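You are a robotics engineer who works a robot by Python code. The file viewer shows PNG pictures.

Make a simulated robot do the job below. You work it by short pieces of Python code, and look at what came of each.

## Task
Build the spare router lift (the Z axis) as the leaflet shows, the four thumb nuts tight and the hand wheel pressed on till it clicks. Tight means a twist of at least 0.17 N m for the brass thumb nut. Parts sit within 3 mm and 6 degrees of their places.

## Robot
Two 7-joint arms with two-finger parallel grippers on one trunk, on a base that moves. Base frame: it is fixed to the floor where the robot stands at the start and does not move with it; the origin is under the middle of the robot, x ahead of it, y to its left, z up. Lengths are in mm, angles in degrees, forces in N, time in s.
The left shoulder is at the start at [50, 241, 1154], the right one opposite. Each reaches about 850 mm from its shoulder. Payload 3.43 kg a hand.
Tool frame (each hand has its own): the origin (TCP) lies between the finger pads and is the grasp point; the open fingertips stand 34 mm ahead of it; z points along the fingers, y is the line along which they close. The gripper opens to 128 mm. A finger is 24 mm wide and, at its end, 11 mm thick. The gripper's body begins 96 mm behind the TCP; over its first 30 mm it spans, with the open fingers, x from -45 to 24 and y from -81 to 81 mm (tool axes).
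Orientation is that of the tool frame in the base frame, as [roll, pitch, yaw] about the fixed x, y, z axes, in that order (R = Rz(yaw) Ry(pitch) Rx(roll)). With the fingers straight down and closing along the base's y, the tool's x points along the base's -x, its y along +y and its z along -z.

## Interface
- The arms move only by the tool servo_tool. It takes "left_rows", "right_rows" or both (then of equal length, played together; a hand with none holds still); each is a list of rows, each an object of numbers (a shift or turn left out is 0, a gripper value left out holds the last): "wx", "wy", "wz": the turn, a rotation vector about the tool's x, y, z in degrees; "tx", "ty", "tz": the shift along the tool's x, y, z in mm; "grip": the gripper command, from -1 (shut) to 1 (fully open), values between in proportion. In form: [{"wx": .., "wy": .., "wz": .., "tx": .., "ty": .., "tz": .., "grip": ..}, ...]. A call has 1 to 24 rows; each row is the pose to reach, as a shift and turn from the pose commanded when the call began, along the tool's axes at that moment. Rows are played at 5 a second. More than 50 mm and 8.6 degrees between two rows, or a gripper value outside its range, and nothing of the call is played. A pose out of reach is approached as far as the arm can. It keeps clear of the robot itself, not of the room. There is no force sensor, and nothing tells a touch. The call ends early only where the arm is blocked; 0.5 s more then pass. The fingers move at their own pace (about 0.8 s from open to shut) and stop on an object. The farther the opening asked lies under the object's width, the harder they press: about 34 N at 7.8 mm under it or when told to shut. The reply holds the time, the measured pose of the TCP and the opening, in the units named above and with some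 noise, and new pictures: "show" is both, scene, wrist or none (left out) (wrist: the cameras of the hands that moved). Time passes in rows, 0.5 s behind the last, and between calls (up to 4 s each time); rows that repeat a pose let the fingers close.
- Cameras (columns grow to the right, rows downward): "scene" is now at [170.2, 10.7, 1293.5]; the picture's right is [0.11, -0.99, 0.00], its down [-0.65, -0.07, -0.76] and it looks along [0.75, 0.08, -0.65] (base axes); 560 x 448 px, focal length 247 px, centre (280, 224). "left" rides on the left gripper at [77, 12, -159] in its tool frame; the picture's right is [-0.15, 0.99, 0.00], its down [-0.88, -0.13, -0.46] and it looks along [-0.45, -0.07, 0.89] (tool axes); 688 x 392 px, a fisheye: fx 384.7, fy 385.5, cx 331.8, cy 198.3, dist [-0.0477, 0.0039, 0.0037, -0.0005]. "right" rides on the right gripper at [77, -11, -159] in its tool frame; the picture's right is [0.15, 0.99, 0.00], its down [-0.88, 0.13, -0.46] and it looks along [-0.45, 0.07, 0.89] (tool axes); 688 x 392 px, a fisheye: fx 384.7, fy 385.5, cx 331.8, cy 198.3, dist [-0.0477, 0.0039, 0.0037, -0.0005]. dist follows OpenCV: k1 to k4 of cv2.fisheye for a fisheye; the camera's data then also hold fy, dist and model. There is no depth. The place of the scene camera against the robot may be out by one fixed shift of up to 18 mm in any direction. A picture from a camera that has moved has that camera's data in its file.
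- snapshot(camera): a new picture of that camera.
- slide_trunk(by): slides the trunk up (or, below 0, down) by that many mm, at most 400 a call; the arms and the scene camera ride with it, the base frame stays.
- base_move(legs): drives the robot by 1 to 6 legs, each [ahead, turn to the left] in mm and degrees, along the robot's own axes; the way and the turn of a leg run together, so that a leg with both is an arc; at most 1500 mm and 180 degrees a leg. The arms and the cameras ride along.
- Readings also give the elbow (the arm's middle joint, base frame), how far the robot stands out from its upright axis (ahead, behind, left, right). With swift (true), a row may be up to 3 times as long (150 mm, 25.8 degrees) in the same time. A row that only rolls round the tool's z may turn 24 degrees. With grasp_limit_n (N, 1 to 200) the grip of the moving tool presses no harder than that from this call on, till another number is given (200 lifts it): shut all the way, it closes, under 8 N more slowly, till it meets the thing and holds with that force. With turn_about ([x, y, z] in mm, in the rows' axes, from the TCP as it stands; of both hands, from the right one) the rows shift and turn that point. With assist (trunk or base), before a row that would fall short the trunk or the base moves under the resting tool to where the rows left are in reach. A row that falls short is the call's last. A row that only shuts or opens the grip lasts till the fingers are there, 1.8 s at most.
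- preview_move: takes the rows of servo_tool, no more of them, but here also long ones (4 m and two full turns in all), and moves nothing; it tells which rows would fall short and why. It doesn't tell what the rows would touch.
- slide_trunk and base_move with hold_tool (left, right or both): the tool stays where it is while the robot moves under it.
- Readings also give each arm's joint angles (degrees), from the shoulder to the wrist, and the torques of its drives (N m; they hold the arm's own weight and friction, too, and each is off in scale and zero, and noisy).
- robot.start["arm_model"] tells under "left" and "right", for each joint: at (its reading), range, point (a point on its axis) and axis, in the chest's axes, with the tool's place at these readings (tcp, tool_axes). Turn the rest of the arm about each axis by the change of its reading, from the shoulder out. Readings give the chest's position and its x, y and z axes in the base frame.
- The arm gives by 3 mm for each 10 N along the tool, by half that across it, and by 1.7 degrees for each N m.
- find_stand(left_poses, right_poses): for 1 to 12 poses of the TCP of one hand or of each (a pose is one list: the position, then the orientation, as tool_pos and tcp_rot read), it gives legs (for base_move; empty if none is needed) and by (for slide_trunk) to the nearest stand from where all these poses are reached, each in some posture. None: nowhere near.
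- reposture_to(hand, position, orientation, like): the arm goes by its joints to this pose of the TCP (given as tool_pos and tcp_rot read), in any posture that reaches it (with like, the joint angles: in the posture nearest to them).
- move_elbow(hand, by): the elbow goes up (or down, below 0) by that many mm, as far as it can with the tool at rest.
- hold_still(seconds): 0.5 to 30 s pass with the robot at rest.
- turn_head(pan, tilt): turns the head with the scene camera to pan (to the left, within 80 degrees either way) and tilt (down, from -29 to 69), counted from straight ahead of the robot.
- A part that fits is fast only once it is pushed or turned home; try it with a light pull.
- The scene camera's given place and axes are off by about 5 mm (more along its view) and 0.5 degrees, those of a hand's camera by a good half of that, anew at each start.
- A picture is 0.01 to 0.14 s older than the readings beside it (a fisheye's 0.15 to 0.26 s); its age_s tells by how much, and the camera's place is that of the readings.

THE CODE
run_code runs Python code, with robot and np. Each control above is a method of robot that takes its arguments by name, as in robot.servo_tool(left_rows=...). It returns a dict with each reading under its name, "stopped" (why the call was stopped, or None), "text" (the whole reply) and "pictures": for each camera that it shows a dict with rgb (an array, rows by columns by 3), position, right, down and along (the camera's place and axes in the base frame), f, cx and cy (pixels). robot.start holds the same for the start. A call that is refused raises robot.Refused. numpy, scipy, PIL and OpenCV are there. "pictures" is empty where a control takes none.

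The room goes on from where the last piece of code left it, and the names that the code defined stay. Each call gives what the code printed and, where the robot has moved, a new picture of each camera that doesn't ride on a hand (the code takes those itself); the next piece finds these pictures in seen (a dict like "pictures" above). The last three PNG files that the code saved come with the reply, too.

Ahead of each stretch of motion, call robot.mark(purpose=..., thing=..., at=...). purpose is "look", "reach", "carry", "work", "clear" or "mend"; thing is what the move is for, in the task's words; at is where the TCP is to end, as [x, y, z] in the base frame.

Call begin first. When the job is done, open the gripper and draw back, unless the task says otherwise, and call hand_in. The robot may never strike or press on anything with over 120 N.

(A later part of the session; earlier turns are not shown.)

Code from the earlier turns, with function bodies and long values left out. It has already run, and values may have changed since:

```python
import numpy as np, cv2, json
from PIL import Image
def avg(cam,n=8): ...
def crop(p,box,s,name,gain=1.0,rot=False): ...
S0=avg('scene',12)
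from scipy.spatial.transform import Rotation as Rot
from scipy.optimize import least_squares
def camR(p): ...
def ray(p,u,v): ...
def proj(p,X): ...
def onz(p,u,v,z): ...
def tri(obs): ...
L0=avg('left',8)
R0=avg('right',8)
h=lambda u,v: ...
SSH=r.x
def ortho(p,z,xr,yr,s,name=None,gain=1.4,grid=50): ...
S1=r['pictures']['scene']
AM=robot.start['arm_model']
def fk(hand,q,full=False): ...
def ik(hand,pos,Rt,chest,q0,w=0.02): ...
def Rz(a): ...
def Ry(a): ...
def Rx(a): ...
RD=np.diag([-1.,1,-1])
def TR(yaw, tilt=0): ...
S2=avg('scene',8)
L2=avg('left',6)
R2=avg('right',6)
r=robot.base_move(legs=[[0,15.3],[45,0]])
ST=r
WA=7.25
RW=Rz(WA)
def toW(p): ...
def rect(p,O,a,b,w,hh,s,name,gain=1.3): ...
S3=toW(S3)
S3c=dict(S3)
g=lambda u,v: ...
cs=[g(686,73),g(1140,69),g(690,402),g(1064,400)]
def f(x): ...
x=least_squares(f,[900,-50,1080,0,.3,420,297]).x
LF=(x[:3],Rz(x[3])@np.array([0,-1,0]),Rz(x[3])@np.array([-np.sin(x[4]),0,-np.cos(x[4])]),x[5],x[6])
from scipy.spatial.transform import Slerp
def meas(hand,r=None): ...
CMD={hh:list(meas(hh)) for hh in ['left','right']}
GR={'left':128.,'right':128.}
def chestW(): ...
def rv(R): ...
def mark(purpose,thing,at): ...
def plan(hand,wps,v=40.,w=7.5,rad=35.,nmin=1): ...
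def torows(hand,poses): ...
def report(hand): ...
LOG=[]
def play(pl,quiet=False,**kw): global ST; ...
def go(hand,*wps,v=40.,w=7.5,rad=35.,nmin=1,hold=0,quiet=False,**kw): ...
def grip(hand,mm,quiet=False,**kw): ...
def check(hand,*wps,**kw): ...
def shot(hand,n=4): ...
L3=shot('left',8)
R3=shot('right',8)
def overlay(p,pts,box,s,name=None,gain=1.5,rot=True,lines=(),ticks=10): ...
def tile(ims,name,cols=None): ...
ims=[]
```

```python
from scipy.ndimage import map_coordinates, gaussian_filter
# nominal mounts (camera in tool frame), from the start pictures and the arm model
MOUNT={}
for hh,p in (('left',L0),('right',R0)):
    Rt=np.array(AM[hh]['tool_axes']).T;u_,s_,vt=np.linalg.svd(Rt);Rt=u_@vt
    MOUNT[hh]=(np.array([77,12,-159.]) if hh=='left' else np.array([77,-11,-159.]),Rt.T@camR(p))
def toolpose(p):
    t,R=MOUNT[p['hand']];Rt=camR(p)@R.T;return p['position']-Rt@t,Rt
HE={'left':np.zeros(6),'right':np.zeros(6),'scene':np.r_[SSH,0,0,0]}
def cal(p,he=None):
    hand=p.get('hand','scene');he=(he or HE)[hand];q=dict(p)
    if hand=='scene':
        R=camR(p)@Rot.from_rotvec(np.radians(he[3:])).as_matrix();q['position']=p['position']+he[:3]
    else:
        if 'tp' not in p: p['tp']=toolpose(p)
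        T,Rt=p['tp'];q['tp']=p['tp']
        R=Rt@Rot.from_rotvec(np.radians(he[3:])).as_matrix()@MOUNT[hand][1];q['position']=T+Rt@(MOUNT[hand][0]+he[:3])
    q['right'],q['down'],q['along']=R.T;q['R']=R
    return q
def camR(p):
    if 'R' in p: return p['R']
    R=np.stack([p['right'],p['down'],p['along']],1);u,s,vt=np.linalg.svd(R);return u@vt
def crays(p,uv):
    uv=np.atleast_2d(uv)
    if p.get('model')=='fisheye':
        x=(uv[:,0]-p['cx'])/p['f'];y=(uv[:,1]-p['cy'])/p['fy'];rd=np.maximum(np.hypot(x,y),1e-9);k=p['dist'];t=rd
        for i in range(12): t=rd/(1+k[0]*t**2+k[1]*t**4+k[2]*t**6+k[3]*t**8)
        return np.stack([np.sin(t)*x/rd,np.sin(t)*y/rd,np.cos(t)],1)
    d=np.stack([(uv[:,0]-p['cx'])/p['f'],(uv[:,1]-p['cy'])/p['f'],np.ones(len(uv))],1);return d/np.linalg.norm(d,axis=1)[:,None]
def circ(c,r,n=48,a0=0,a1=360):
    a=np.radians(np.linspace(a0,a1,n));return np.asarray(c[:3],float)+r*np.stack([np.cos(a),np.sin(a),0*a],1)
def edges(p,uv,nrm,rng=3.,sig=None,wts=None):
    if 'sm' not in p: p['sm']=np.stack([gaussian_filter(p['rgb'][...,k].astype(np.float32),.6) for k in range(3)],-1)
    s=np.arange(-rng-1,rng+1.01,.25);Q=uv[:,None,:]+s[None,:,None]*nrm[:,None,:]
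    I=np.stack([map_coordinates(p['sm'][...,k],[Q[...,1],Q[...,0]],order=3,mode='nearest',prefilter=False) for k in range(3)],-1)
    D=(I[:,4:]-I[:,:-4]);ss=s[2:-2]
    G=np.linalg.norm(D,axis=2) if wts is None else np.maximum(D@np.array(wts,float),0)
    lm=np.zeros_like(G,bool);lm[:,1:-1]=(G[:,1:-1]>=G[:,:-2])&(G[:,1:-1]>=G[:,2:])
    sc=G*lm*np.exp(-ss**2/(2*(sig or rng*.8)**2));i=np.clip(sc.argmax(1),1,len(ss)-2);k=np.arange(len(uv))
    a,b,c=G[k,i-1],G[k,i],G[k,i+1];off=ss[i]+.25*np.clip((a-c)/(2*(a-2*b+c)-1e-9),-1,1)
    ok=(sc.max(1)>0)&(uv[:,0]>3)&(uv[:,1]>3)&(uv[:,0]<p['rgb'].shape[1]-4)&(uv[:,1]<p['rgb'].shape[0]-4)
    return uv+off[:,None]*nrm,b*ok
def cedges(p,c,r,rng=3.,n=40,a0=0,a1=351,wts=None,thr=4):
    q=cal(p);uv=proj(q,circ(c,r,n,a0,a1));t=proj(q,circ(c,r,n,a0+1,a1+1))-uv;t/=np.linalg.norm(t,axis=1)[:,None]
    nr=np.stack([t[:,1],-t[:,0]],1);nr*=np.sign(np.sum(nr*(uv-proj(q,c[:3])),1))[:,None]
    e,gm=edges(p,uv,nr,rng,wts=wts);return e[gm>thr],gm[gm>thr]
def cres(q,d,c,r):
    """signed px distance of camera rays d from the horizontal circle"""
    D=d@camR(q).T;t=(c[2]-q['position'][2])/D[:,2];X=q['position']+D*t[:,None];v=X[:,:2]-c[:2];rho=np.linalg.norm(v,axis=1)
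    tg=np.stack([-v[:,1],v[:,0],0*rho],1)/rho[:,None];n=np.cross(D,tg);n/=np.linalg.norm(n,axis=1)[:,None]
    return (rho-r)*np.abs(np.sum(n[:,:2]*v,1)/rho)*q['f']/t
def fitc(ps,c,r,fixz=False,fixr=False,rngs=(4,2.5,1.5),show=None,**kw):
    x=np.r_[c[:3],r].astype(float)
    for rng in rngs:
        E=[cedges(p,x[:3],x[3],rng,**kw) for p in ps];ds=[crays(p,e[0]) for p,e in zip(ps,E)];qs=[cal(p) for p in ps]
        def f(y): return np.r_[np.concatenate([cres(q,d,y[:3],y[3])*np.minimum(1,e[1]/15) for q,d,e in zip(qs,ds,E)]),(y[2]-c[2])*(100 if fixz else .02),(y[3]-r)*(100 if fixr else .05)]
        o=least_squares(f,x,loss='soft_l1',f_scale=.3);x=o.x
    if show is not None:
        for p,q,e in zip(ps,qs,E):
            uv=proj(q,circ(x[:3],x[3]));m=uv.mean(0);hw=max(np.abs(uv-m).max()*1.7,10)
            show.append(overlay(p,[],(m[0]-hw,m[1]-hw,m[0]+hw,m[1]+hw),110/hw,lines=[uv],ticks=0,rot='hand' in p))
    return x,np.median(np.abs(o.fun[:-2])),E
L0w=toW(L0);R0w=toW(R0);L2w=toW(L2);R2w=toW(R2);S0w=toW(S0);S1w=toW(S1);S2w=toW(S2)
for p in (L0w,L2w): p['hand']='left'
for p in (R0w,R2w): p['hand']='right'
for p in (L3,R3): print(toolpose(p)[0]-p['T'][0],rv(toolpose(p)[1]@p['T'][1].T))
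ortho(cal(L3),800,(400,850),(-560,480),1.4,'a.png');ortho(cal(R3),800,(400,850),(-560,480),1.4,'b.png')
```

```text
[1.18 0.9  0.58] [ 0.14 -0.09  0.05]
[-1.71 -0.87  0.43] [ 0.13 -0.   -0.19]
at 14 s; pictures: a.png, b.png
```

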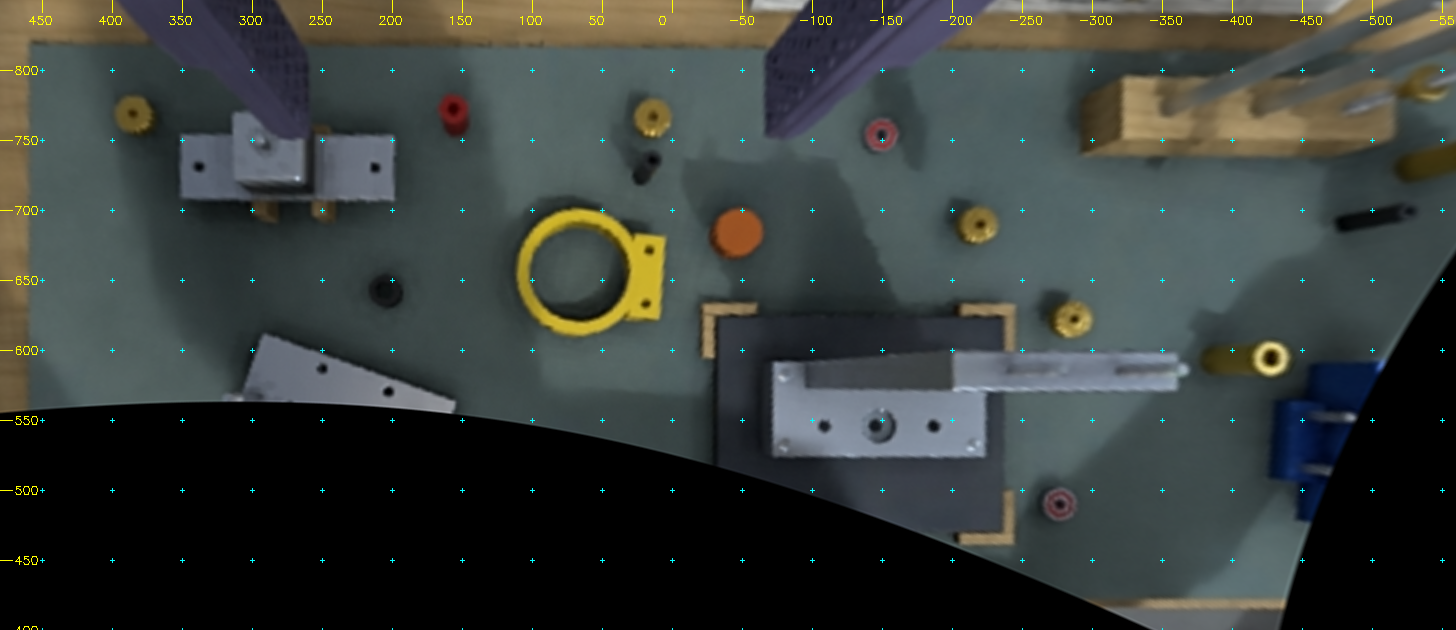

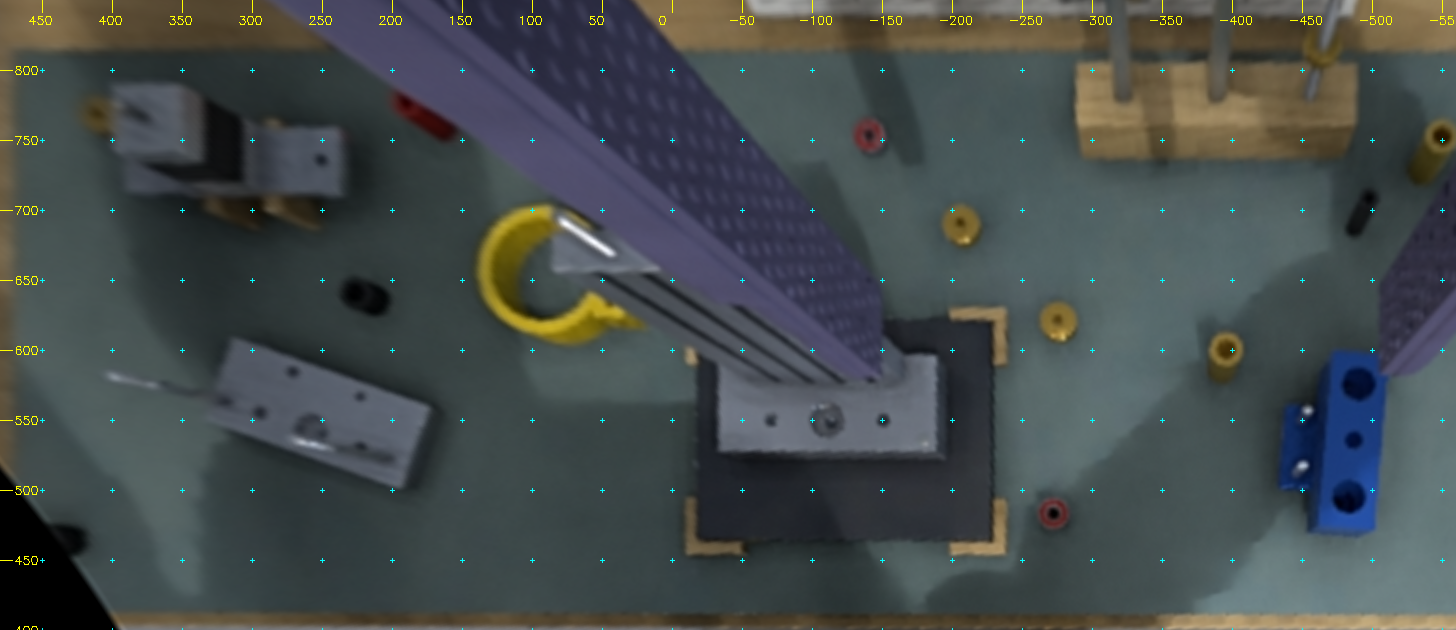

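```python
ims=[]
for p in (L0w,L2w):
    ims.append(overlay(p,[],(435,125,485,185),7,gain=2));ims.append(overlay(p,[],(195,158,245,218),7,gain=2))
for p in (R0w,R2w):
    ims.append(overlay(p,[],(425,150,475,210),7,gain=2));ims.append(overlay(p,[],(175,118,225,178),7,gain=2))
tile(ims,'a.png',4)
```

```text
at 14 s; pictures: a.png
```

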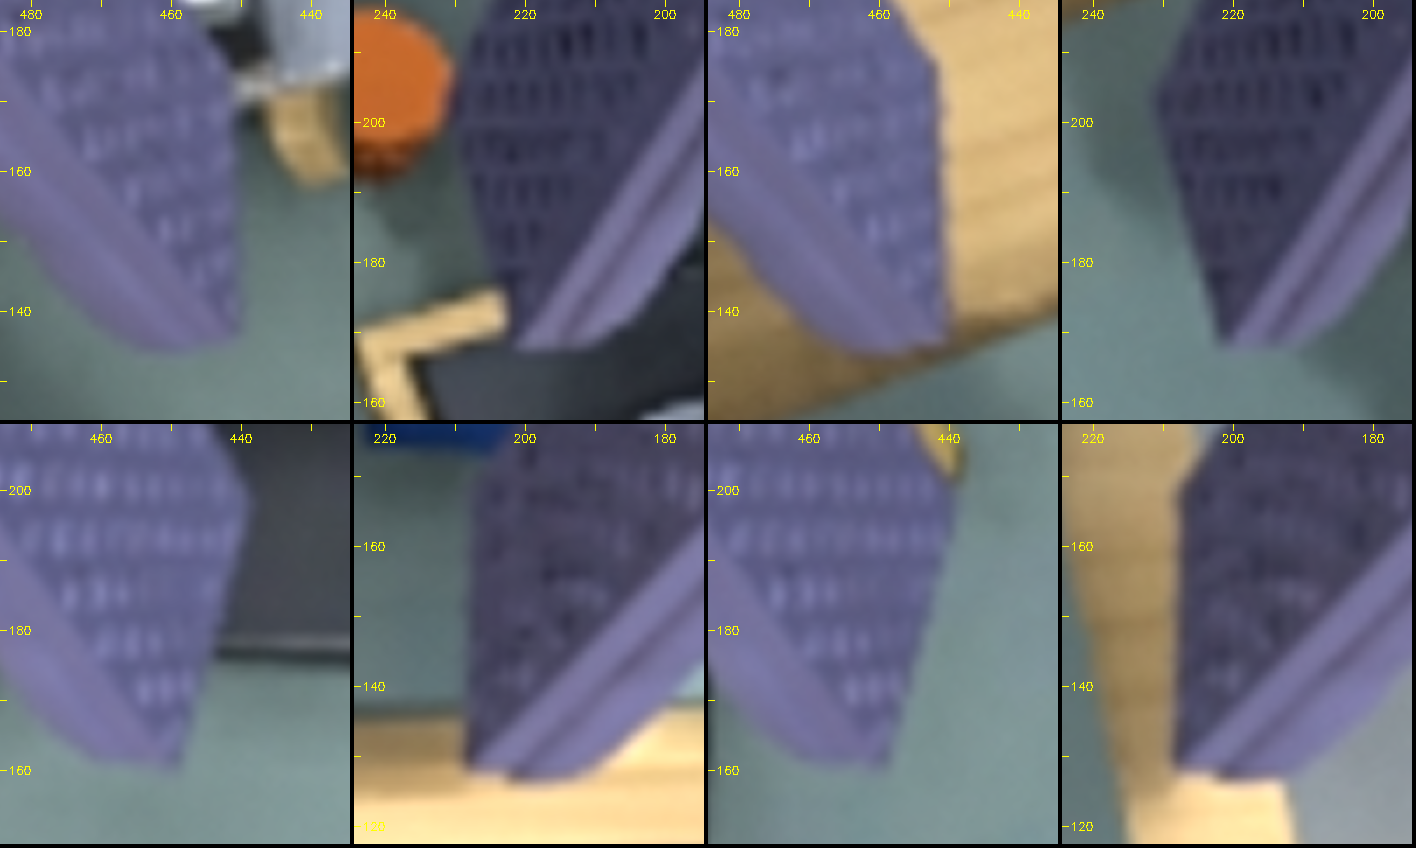

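```python
FING={'left':[((1,1),(449.6,135.8)),((-1,1),(451.8,174.3)),((1,-1),(221.8,167.7)),((-1,-1),(231.3,203.3))],
      'right':[((1,1),(448.4,160.2)),((-1,1),(438.4,198.5)),((1,-1),(208.5,128.0)),((-1,-1),(207.9,167.5))]}
VW={'L0':L0w,'R0':R0w,'L2':L2w,'R2':R2w,'L3':L3,'R3':R3,'S0':S0w,'S2':S2w,'S3':S3}
STAND={'L0':0,'R0':0,'S0':0,'L2':1,'R2':1,'S2':1}
FP=np.array([11.6,63.9,34.])
def fingres(he,fp):
    o=[]
    for hh,p in (('left',L3),('right',R3)):
        q=cal(p,he);T,R=q['tp']
        for (sx,sy),uv in FING[hh]: o.append(proj(q,T+R@(fp*[sx,sy,1]))-uv)
    return np.concatenate(o)
def f(x):
    he={'left':x[:6],'right':x[6:12]}
    return np.r_[fingres(he,np.array([x[12],63.9,34]))/.4,x[:12]/np.array([4,4,5,.3,.3,.3]*2)]
o=least_squares(f,np.r_[np.zeros(12),12]);print(o.x,o.fun)
HE['left'],HE['right']=o.x[:6],o.x[6:12]
F={'holeL':[546,-90,836,4],'holeR':[546,-162,836,4],'b1':[486,-273,804,4],'b2':[752,-144,804,4],'n1':[618,-277,808,3],'n2':[686,-210,808,3],'n3':[763,15,808,3],'n4':[765,379,808,3],'wheel':[681,-38,825,17],'ringA':[669,18,820,3.2],'ringB':[632,20,820,3.2],'motA':[725,207,825,3.2],'motB':[725,324,825,3.2],'plA':[584,247,806,3.2],'plB':[569,201,806,3.2],'bush1':[590,-391,842,10],'carC':[530,-475,840,5],'carA':[567,-477,840,10],'carB':[494,-471,840,10]}
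def marks(p,F,name,s=2):
    q=cal(p);H_,W_=p['rgb'].shape[:2]
    overlay(p,[],(0,0,W_,H_),s,name,lines=[proj(q,circ(v,v[3])) for v in F.values()],ticks=0,rot='hand' in p,gain=1.3)
marks(L3,F,'a.png');marks(R3,F,'b.png');marks(S3,F,'c.png',2.5)
```

```text
[ 3.66 -2.46 -0.58  0.14  0.18  0.03 -3.31  2.76  7.7  -0.   -0.01  0.23 11.42] [ 1.34  0.44 -1.36 -0.65 -0.76 -0.09  0.68  0.21  0.57  0.76 -0.78 -0.77  0.54 -0.76 -0.38  0.78  0.91 -0.62 -0.12  0.46  0.58  0.09 -0.83  0.69  1.54 -0.01 -0.04  0.78]
at 14 s; pictures: a.png, b.png, c.png
```

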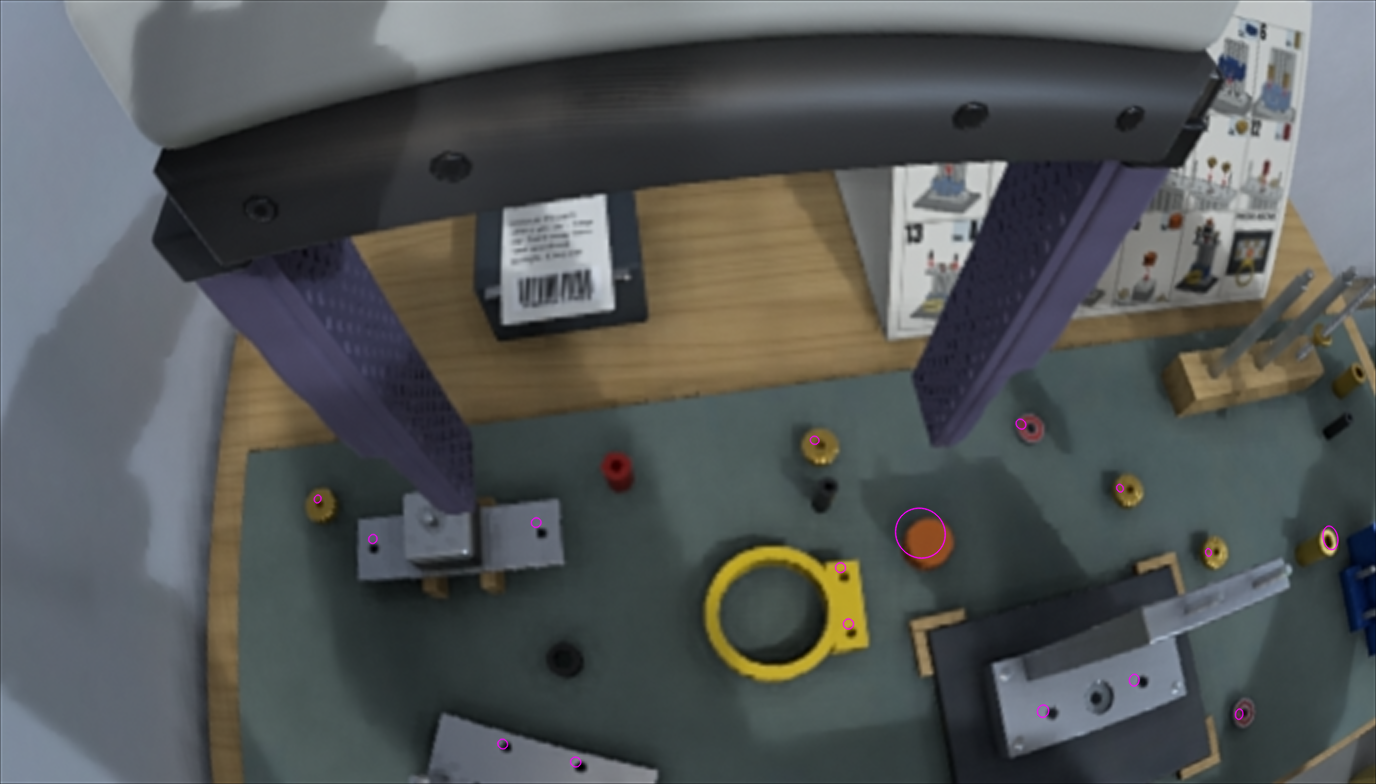

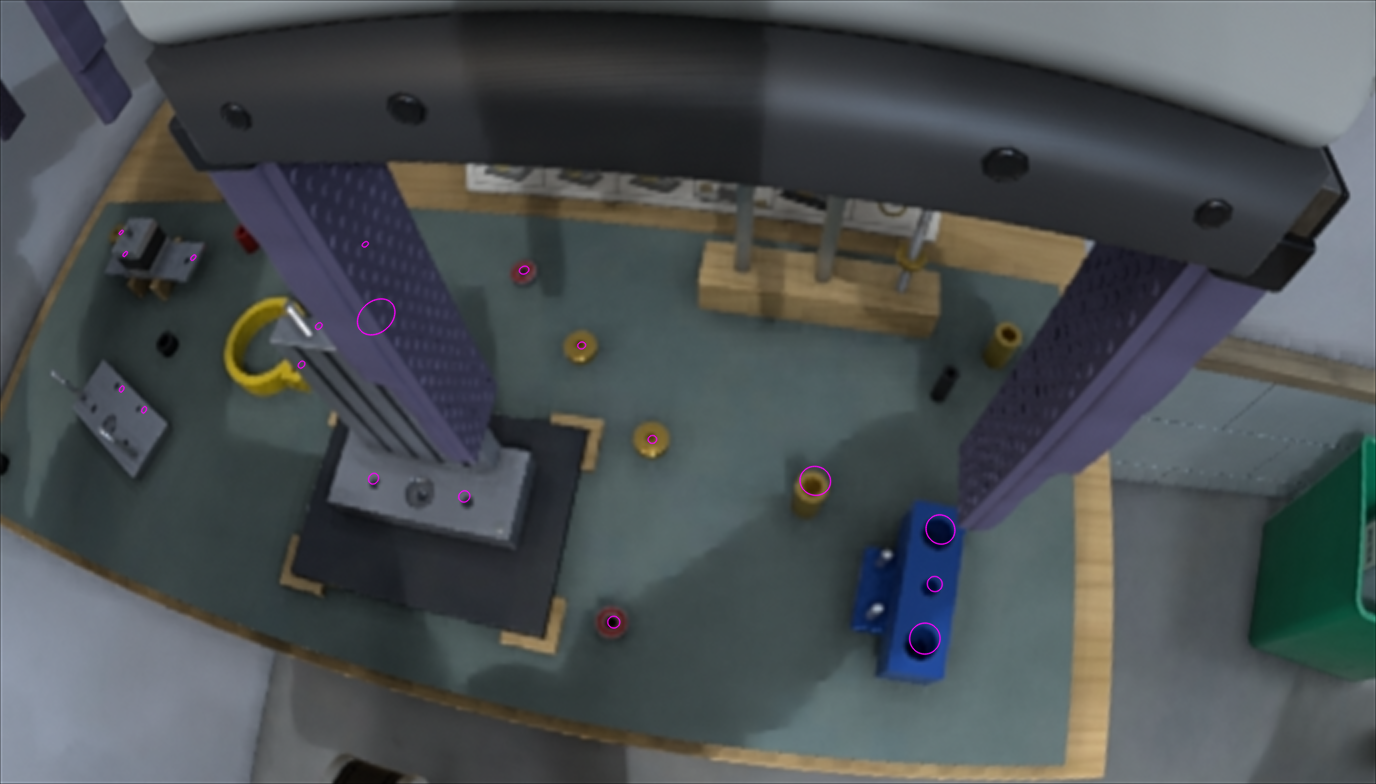

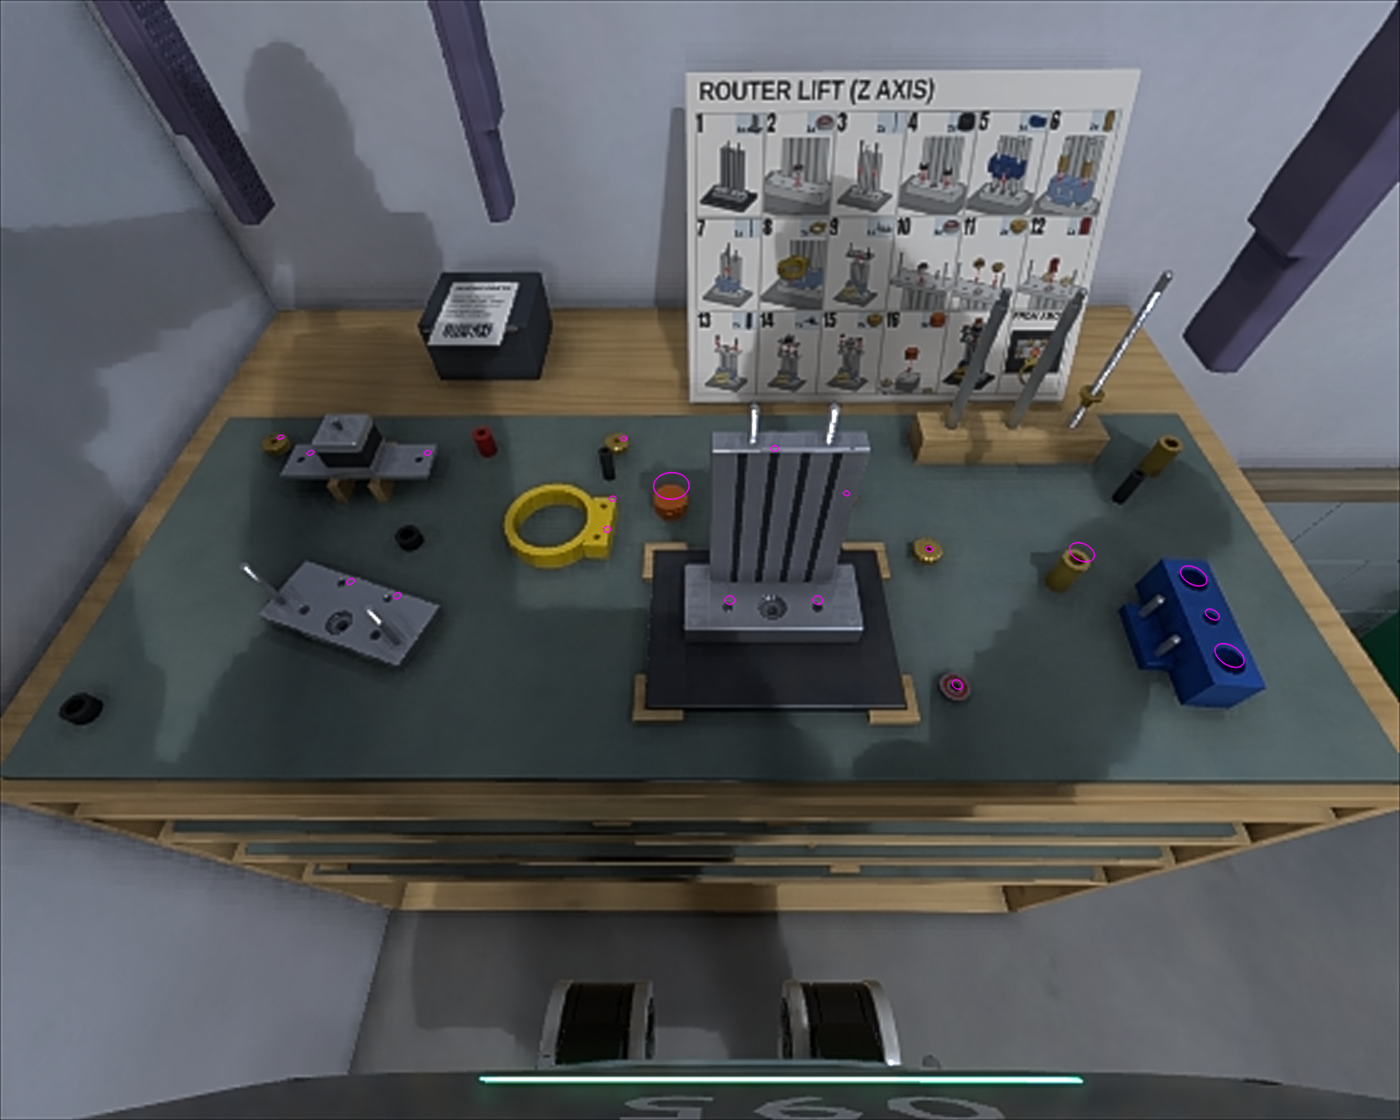

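```python
def blob(p,c,r,win=7,refine=True):
    q=cal(p);g_=p['rgb'].astype(np.float32).max(2)
    uv0=proj(q,np.array(c[:3],float))
    if not(8<uv0[0]<g_.shape[1]-8 and 6<uv0[1]<g_.shape[0]-8): return None
    a=proj(q,circ(c,r*.45,9)[:-1]);b=proj(q,circ(c,r*1.6,17)[:-1])
    d=np.stack(np.meshgrid(np.arange(-win,win+.1,.25),np.arange(-win,win+.1,.25)),-1).reshape(-1,2)
    sm=lambda P:map_coordinates(g_,[P[None,:,1]+d[:,None,1],P[None,:,0]+d[:,None,0]],order=1)
    A=sm(a).mean(1);B=sm(b);sc=(np.percentile(B,25,axis=1)-A)/(B.mean(1)+10)
    i=sc.argmax();uv=uv0+d[i]
    if refine:
        X=onz(q,*uv,c[2]);x,e,_=fitc([p],X,r,fixz=True,rngs=(1.5,1.2),wts=(.33,.33,.33),thr=1)
        uv2=proj(q,x[:3])
        if np.linalg.norm(uv2-uv)<1: uv=uv2
    return uv,sc[i]
VIS={'L0':'holeL holeR b1 n2 n3 ringA ringB motA plA plB bush1 carA carB carC','R0':'holeR b1 n1 n2 bush1 carA carB carC plA plB','L2':'holeL holeR b1 b2 n1 n2 n3 n4 ringA ringB motA motB bush1 carA carB carC','R2':'holeL holeR b1 n3 bush1 carA carB carC',
'L3':'holeL holeR b1 b2 n1 n2 n3 n4 ringA ringB motA motB plA plB bush1','R3':'holeL holeR b1 b2 n1 n2 bush1 carA carB carC plA plB motA','S0':'holeL holeR b1 n1 ringA ringB motA motB plA carA carB carC bush1','S2':'holeL holeR b1 n1 n2 n3 n4 ringA ringB motA motB plA plB carA carB carC bush1','S3':'holeL holeR b1 n1 n3 n4 ringA ringB motA motB plA plB carA carB carC bush1'}
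F.pop('wheel');F['bush1']=[585,-390,833,5.5];F['holeL'][2]=F['holeR'][2]=829
for k in ['ringA','ringB']: F[k][0]-=3;F[k][1]+=3;F[k][2]=815
for k in ['motA','motB']: F[k][0]-=4;F[k][1]+=3;F[k][2]=820
OBS={}
def detect(views,win=6,thr=.12):
    for vn in views:
        for k in VIS[vn].split():
            b=blob(VW[vn],F[k],F[k][3],win)
            if b is not None and b[1]>thr: OBS[(vn,k)]=b[0]
            else: OBS.pop((vn,k),None);print('miss',vn,k,end='; ')
SO={0:np.zeros(3),1:np.zeros(3)};VO={}
def BA(verbose=True,sv=0.15,sr=0.03):
    names=sorted({k for _,k in OBS});vs=sorted({v for v,_ in OBS});n=len(names)
    by={v:([names.index(k) for (vv,k) in OBS if vv==v],np.array([OBS[(vv,k)] for (vv,k) in OBS if vv==v])) for v in vs}
    def un(x): return {'left':x[:6],'right':x[6:12],'scene':x[12:18]},x[18],{0:x[19:22],1:x[22:25]},x[25:25+3*n].reshape(n,3)
    def res(x):
        he,a,so,X=un(x);o={}
        for v in vs:
            Y=X[by[v][0]]
            if v in STAND: s=so[STAND[v]];Y=Y@Rz(s[2]).T+[s[0],s[1],0]
            o[v]=proj(cal(VW[v],he),Y)-by[v][1]
        return o
    def f(x):
        he,a,so,X=un(x);o=res(x)
        return np.r_[np.concatenate([o[v].ravel() for v in vs])/.25,fingres(he,np.array([a,63.9,34]))/.4,x[:18]/np.array([4,4,5,.3,.3,.3]*2+[15,15,15,.5,.5,.5]),x[19:25]/np.array([5,5,.5]*2)]
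    x0=np.r_[HE['left'],HE['right'],HE['scene'],11.5,SO[0],SO[1],np.array([F[k][:3] for k in names]).ravel()]
    o=least_squares(f,x0,loss='soft_l1',x_scale='jac');he,a,so,X=un(o.x);HE.update(he);SO.update(so)
    for k,x in zip(names,X): F[k][:3]=list(x)
    r_=res(o.x)
    if verbose:
        sd=np.sqrt(np.diag(np.linalg.inv(o.jac.T@o.jac)))
        print('\nHE',he,'a',a,so);print('sd',sd[:12]);print('fing',fingres(he,np.array([a,63.9,34])))
        for v in vs: print(v,'med %.2f'%np.median(np.linalg.norm(r_[v],axis=1)),[(names[i],np.round(e,1).tolist()) for i,e in zip(by[v][0],r_[v]) if np.linalg.norm(e)>.8])
        print({k:np.round(F[k][:3],1).tolist() for k in names})
detect(VIS,7);BA()
```

```text
miss L0 carB; miss L2 holeL; 
HE {'left': array([ 2.71, -1.36, -1.63,  0.31,  0.53,  0.27]), 'right': array([-5.05,  3.13,  7.19,  0.05,  0.51,  0.41]), 'scene': array([ 5.33, 12.  , -2.83,  0.07, -0.39,  0.38])} a 11.403059452131163 {0: array([-0.94, -2.51,  0.19]), 1: array([-0.33,  0.01,  0.01])}
sd [0.55 0.36 0.47 0.08 0.13 0.07 0.43 0.39 0.45 0.09 0.12 0.07]
fing [-0.11  0.07 -0.94 -0.4  -0.05  0.42  0.56  0.41  0.38 -0.08  0.05 -0.5   0.18 -0.07 -0.17  0.64]
L0 med 0.70 [('holeR', [0.2, 0.9]), ('b1', [0.1, 1.0]), ('n2', [1.1, 1.9]), ('bush1', [0.3, 1.2]), ('carC', [0.3, 1.3])]
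L2 med 0.15 [('holeR', [-0.9, -0.3]), ('carA', [-0.5, -1.3]), ('carB', [-0.3, -1.7])]
L3 med 0.30 []
R0 med 0.32 [('carA', [0.8, -0.9])]
R2 med 0.20 [('carA', [-0.0, 1.0])]
R3 med 0.18 [('carB', [-1.8, -0.0])]
S0 med 0.58 [('motA', [-1.3, -5.9]), ('motB', [-0.6, 0.7]), ('plA', [-0.4, 1.0])]
S2 med 0.25 []
S3 med 0.17 [('carB', [-1.6, -0.7])]
{'b1': [481.9, -273.2, 813.2], 'b2': [741.7, -149.0, 811.0], 'bush1': [582.8, -389.7, 841.8], 'carA': [556.6, -473.6, 845.4], 'carB': [484.3, -466.8, 845.4], 'carC': [522.8, -470.3, 845.9], 'holeL': [539.5, -95.2, 839.7], 'holeR': [539.2, -167.6, 839.6], 'motA': [713.4, 201.2, 832.8], 'motB': [714.4, 318.0, 833.6], 'n1': [611.5, -278.0, 819.6], 'n2': [676.9, -213.1, 819.2], 'n3': [752.0, 12.3, 817.8], 'n4': [755.7, 370.1, 818.0], 'plA': [580.2, 241.2, 816.9], 'plB': [563.9, 196.1, 816.4], 'ringA': [659.1, 16.7, 824.9], 'ringB': [622.8, 19.5, 825.0]}
at 14 s; pictures: none, as the robot has not moved
```

```python
def at(pt,R,off): return np.asarray(pt,float)-R@np.asarray(off,float)
COR=np.array([11.4,0,34.])
CMD['right']=list(toolpose(R3));CMD['left']=list(toolpose(L3))
R25=TR(0,25)
t=at([470,-273,900],R25,COR)
check('right',(t,R25,50))
mark('reach','ball bearing',t)
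go('right',(t,R25,50))
R4=shot('right');print(toolpose(R4)[0]-CMD['right'][0],rv(toolpose(R4)[1]@CMD['right'][1].T))
marks(R4,F,'a.png')
```

```text
8 rows: right hand would fall short: row 6, 7, 8 (row 6: joint 4 at its end (1 is at the shoulder); short by 10.0 mm and 1.0 degrees; the last pose is in reach with the trunk moved by -150.0 mm; with assist the robot looks for a place from which the rows are in reach)
right t15.9 pos [ 473.32 -288.14  981.  ] err [  7.36 -15.14  45.37] rot [-0.09  5.3   0.01] w 62.9 q [110, 58, -97, 144, -96, 86, -94] elb [348, -584, 1214] chz 1153.8
[  7.67 -14.7   45.14] [ 0.01  5.34 -0.12]
at 16 s; pictures: scene, a.png
```

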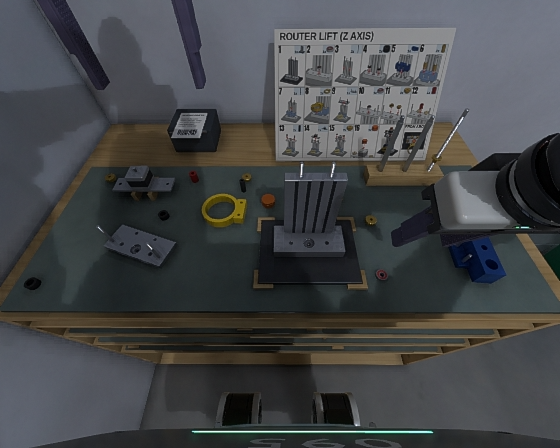

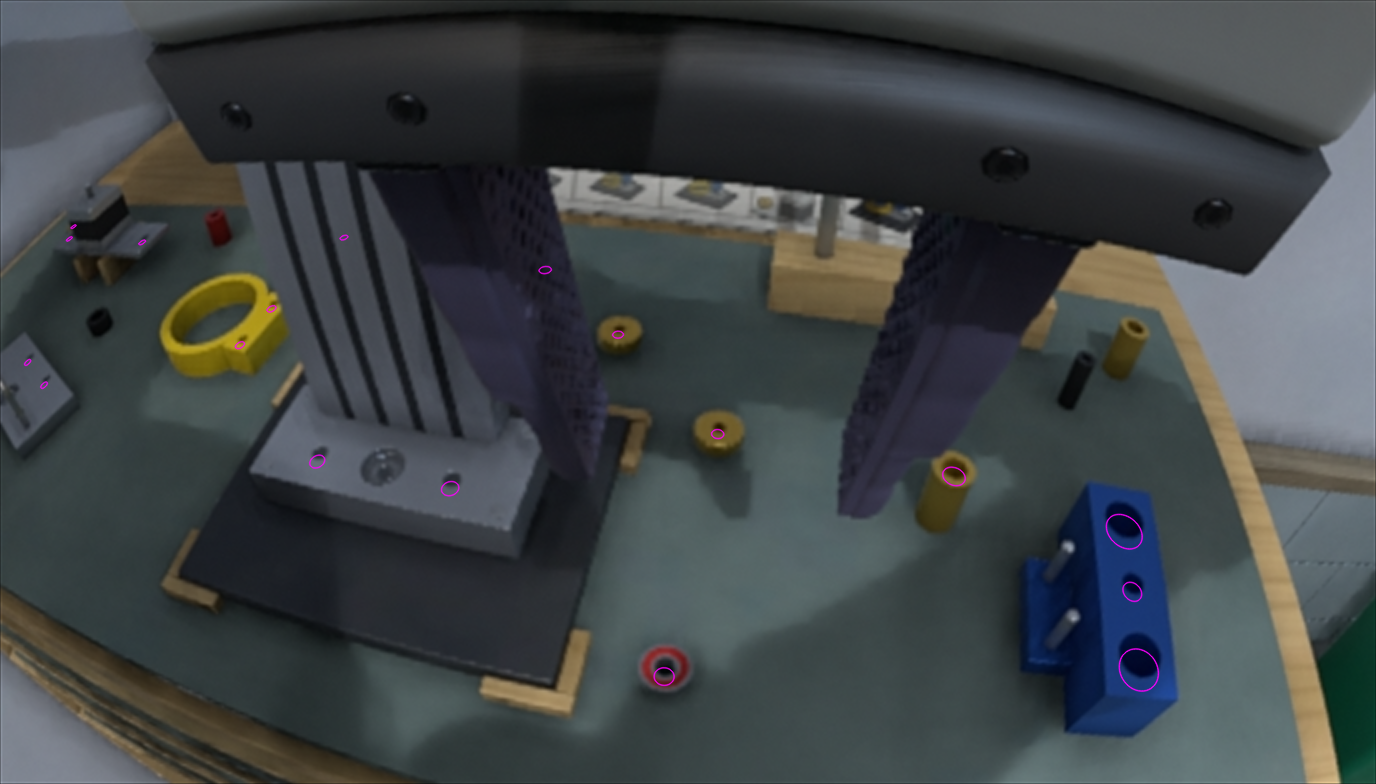

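```python
print(ST['text'].split('head pan')[1])
VW['R4']=R4;VIS['R4']='holeL holeR b1 n1 n2 bush1 carA carB carC ringB'
detect(['R4'],7);BA(False);detect(VIS,2.5);BA()
marks(R4,F,'a.png')
```

```text
, tilt: [0.0, 55.1]
miss L0 carB; miss L2 holeL; 
HE {'left': array([ 5.4 , -1.44, -3.23,  0.48,  0.04,  0.17]), 'right': array([-2.58,  2.94,  7.4 ,  0.  , -0.15,  0.27]), 'scene': array([ 6.55, 10.41, -1.71,  0.31, -0.46,  0.26])} a 11.557700561970929 {0: array([-1.26, -2.65,  0.22]), 1: array([-1.02, -1.02,  0.02])}
sd [0.58 0.51 0.66 0.08 0.12 0.07 0.29 0.28 0.49 0.06 0.08 0.06]
fing [-0.08  0.42 -1.07 -0.09  2.27 -0.21  2.85 -0.24 -0.23  0.15 -0.86 -0.12  0.26 -0.25 -0.06  0.7 ]
L0 med 0.72 [('holeL', [0.1, 0.8]), ('holeR', [0.4, 1.1]), ('b1', [0.6, 1.0]), ('n2', [1.5, 1.8]), ('bush1', [0.9, 1.0]), ('carC', [1.0, 1.2])]
L2 med 0.20 [('carA', [-1.4, -1.6]), ('carB', [-0.6, -2.2])]
L3 med 0.30 []
R0 med 0.40 []
R2 med 0.33 [('carA', [-0.7, 0.6])]
R3 med 0.32 [('carA', [-1.4, 0.2]), ('carB', [-1.8, -0.2])]
R4 med 0.56 [('holeL', [0.7, -0.9]), ('carA', [1.0, -0.0]), ('carB', [-0.8, 0.3]), ('ringB', [0.7, -0.7])]
S0 med 0.74 [('b1', [0.5, 0.7]), ('motA', [-0.4, 0.8]), ('motB', [-0.5, 0.9]), ('plA', [-0.4, 1.2])]
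S2 med 0.18 []
S3 med 0.23 [('carB', [-1.3, -0.3])]
{'b1': [484.4, -273.4, 817.2], 'b2': [742.9, -148.9, 817.1], 'bush1': [584.9, -388.7, 847.1], 'carA': [557.7, -472.3, 852.6], 'carB': [486.1, -465.4, 850.8], 'carC': [525.2, -468.9, 850.9], 'holeL': [541.4, -96.2, 843.8], 'holeR': [541.2, -168.2, 844.1], 'motA': [713.4, 198.8, 838.7], 'motB': [714.5, 315.2, 838.2], 'n1': [613.5, -277.8, 824.9], 'n2': [678.5, -212.9, 825.1], 'n3': [752.8, 11.5, 823.3], 'n4': [755.8, 367.4, 822.6], 'plA': [581.3, 239.0, 821.2], 'plB': [565.2, 194.2, 820.5], 'ringA': [660.4, 15.7, 829.5], 'ringB': [624.3, 18.4, 829.8]}
at 16 s; pictures: a.png
```

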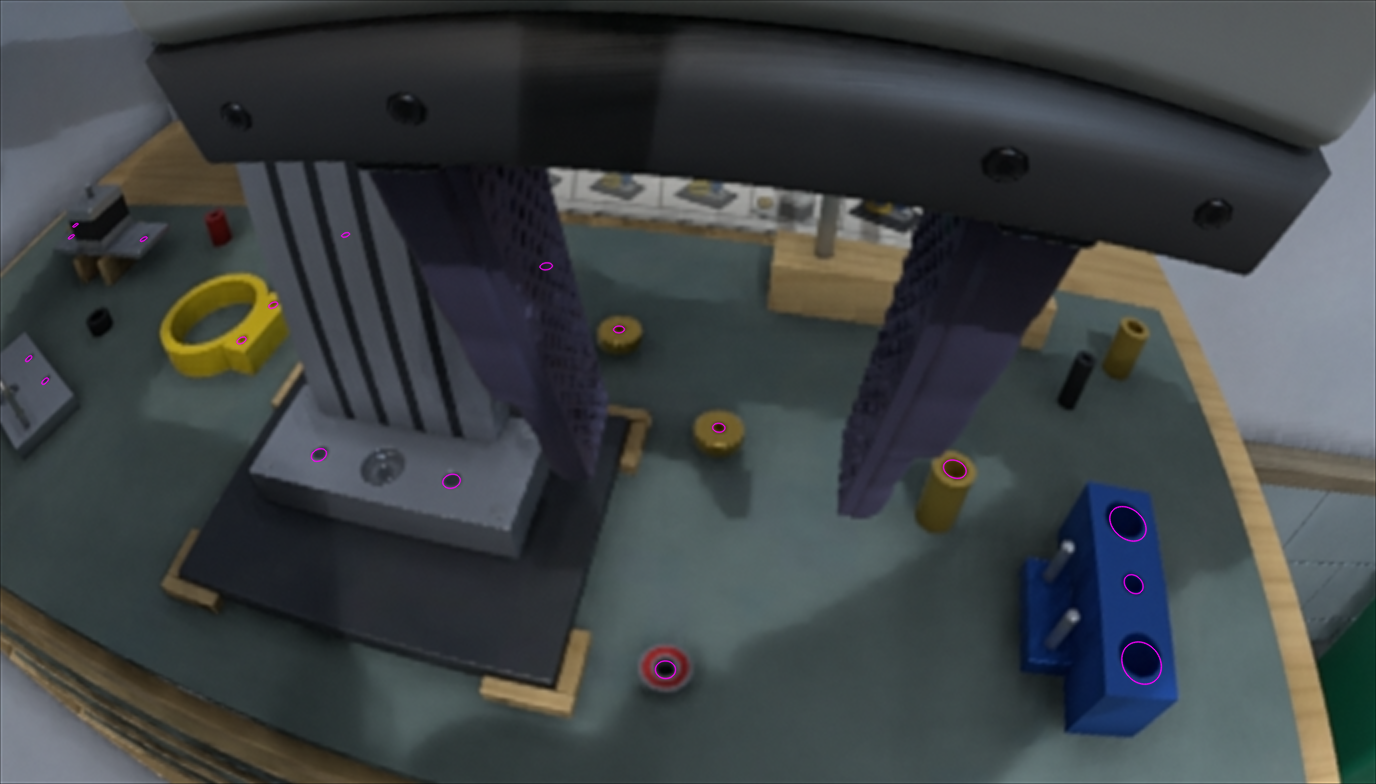

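```python
for n in ['L0','L2','L3','R0','R2','R3','R4']:
    T,R=toolpose(VW[n]);print(n,T,Rot.from_matrix(R@RD.T).as_euler('xyz',degrees=True))
cp,cR=chestW();print(cp,rv(cR))
for hh,p in (('right',R4),('left',L3)):
    T,R=fk(hh,ST[hh+'_joint angles']);print(hh,cR@T+cp-toolpose(p)[0],rv(cR@R@toolpose(p)[1].T))
for i in range(3):
    p=toW(robot.snapshot(camera='right')['pictures']['right']);print(p['position'],p['along']*100,p['age_s'])
print(R4['position'])
print(toW(robot.snapshot(camera='left')['pictures']['left'])['position'],L3['position'])
print(robot.preview_move(right_rows=[{'tz':0.}])['text'])
ims=[overlay(R4,[],(320,30,390,90),8,gain=2),overlay(R4,[],(440,120,560,200),6,gain=2)]
tile(ims,'a.png')
```

```text
L0 [ 543.84  129.27 1133.74] [-0.03  0.05 -7.22]
L2 [ 683.73  -39.53 1133.04] [ -0.01   0.05 -15.26]
L3 [ 650.97  107.05 1133.98] [0.04 0.01 0.1 ]
R0 [ 327.17 -293.54 1155.4 ] [-0.    0.   -7.25]
R2 [ 406.97 -426.77 1155.89] [  0.01  -0.07 -15.37]
R3 [ 486.68 -340.92 1155.53] [ 0.13 -0.   -0.14]
R4 [ 473.63 -287.7   980.77] [  0.   -19.66  -0.12]
[ 125.02  -90.2  1153.8 ] [ 0.    0.   -0.01]
right [-0.64  0.21  0.55] [-0.07 -0.08  0.11]
left [-1.79 -1.68 -0.43] [-0.06  0.07 -0.07]
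[ 347.61 -298.45 1104.6 ] [ 72.35   6.55 -68.73] 0.228
[ 347.61 -298.45 1104.6 ] [ 72.35   6.55 -68.73] 0.228
[ 347.61 -298.45 1104.6 ] [ 72.35   6.55 -68.73] 0.228
[ 347.61 -298.45 1104.6 ]
[ 573.97  118.71 1292.9 ] [ 573.98  118.81 1293.  ]
every row is in reach
at 16 s; pictures: scene, a.png
```

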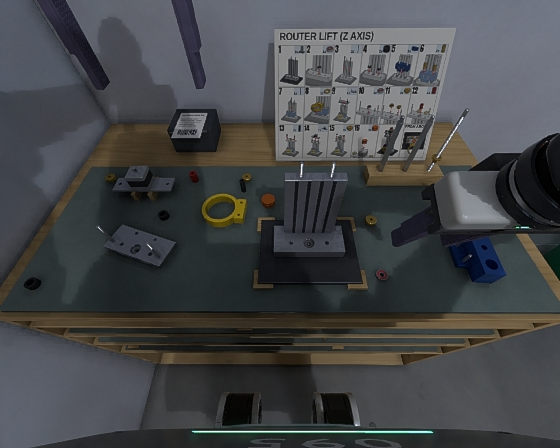

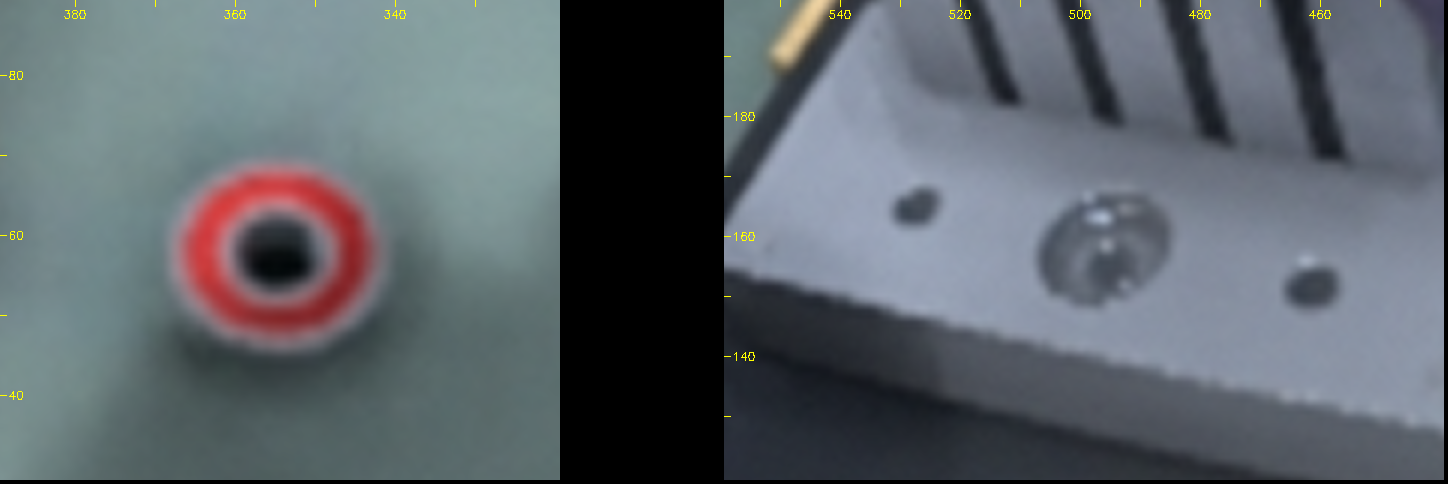

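```python
def now(hand):
    p=toW(robot.snapshot(camera=hand)['pictures'][hand]);p['hand']=hand;return toolpose(p)
def sync(*hands):
    for hh in hands: CMD[hh]=list(now(hh))
def report(hand):
    p,R=now(hand)
    print(hand,'t%.1f'%ST['clock'],'pos',p,'err',p-CMD[hand][0],'rot',rv(R@CMD[hand][1].T),'w',ST[hand+'_gripper_width'],'q',np.round(ST[hand+'_joint angles']).astype(int).tolist(),'elb',np.round(RW.T@np.array(ST[hand+'_elbow'])).astype(int).tolist())
    return p,R
def prev(pl):
    N=max(len(v) for v in pl.values());pl={k:list(v)+[v[-1]]*(N-len(v)) for k,v in pl.items()};k_=int(np.ceil(N/24))
    return robot.preview_move(**{k+'_rows':torows(k,v[::-1][::k_][::-1]) for k,v in pl.items()})['text']
def play(pl,quiet=False,force=False,**kw):
    global ST
    if not force:
        t=prev(pl)
        if 'every row is in reach' not in t: raise RuntimeError('not played: '+t)
    N=max(len(v) for v in pl.values())
    pl={k:list(v)+[v[-1]]*(N-len(v)) for k,v in pl.items()}
    nc=int(np.ceil(N/24));per=int(np.ceil(N/nc))
    for i in range(0,N,per):
        a={k+'_rows':torows(k,v[i:i+per]) for k,v in pl.items()}
        ST=robot.servo_tool(**a,**kw)
        extra=[l for l in ST['text'].split('\n') if l.split(':')[0] not in ST]
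        if extra: print('NOTE',extra)
        bad=False
        for k,v in pl.items():
            last=v[i:i+per][-1];CMD[k]=[last[0].copy(),last[1].copy()];GR[k]=last[2]
            LOG.append((k,ST['clock'],CMD[k][0],CMD[k][1],*meas(k),ST[k+'_joint angles'],ST[k+'_joint torques']))
            if np.linalg.norm(meas(k)[0]-CMD[k][0])>22: bad=True
        if ST['stopped'] or bad:
            print('STOPPED',ST['stopped'])
            for k in pl: report(k);sync(k)
            raise RuntimeError('stopped')
    if not quiet:
        for k in pl: report(k)
def check(hand,*wps,**kw):
    ps=plan(hand,wps,**kw);print(len(ps),'rows:',prev({hand:ps}))
t=at([480,-273.4,855],R25,COR)
mark('reach','ball bearing',t)
ST=robot.slide_trunk(by=75,hold_tool='right');print(ST['stopped'],ST['chest position'])
sync('left','right');GR['right']=63.;report('right')
go('right',(t,R25,44))
R5=shot('right');marks(R5,F,'a.png')
```

```text
None [136.2, -72.6, 1166.3]
right t16.8 pos [ 473.68 -287.98  982.05] err [0. 0. 0.] rot [0. 0. 0.] w 62.9 q [108, 58, -98, 144, -99, 85, -94] elb [348, -585, 1216]
Traceback (most recent call last):
  File "code19", line 43, in <module>
    go('right',(t,R25,44))
    ~~^^^^^^^^^^^^^^^^^^^^
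  File "code11", line 66, in go
    ps=plan(hand,wps,v,w,rad,nmin);play({hand:ps+[ps[-1]]*hold},quiet,**kw)
                                   ~~~~^^^^^^^^^^^^^^^^^^^^^^^^^^^^^^^^^^^^
  File "code19", line 17, in play
    if 'every row is in reach' not in t: raise RuntimeError('not played: '+t)
                                         ^^^^^^^^^^^^^^^^^^^^^^^^^^^^^^^^^^^^
RuntimeError: not played: right hand would fall short: row 2, 3, 4, 5 (row 2: joint 4 at its end (1 is at the shoulder); short by 22.0 mm and 2.0 degrees; the last pose is in reach with the trunk moved by 50.0 mm; with assist the robot looks for a place from which the rows are in reach)
at 17 s; pictures: scene
```

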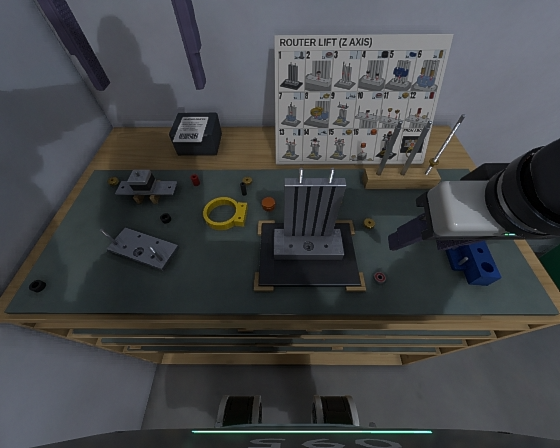

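```python
ST=robot.slide_trunk(by=62);print(ST['stopped'],ST['chest position'])
sync('left','right');report('right')
go('right',([494,-282,985],TR(0,20),52),(t,R25,44))
R5=shot('right');marks(R5,F,'a.png')
```

```text
None [136.7, -73.2, 1226.3]
right t18.1 pos [ 474.02 -287.16 1041.44] err [0. 0. 0.] rot [0. 0. 0.] w 62.9 q [108, 58, -98, 144, -99, 85, -94] elb [350, -583, 1278]
right t19.8 pos [ 474.58 -272.96  893.66] err [-1.38  0.44  3.03] rot [0.04 0.16 0.08] w 44.7 q [84, 51, -116, 141, -142, 78, -79] elb [382, -561, 1195]
at 20 s; pictures: scene, a.png
```

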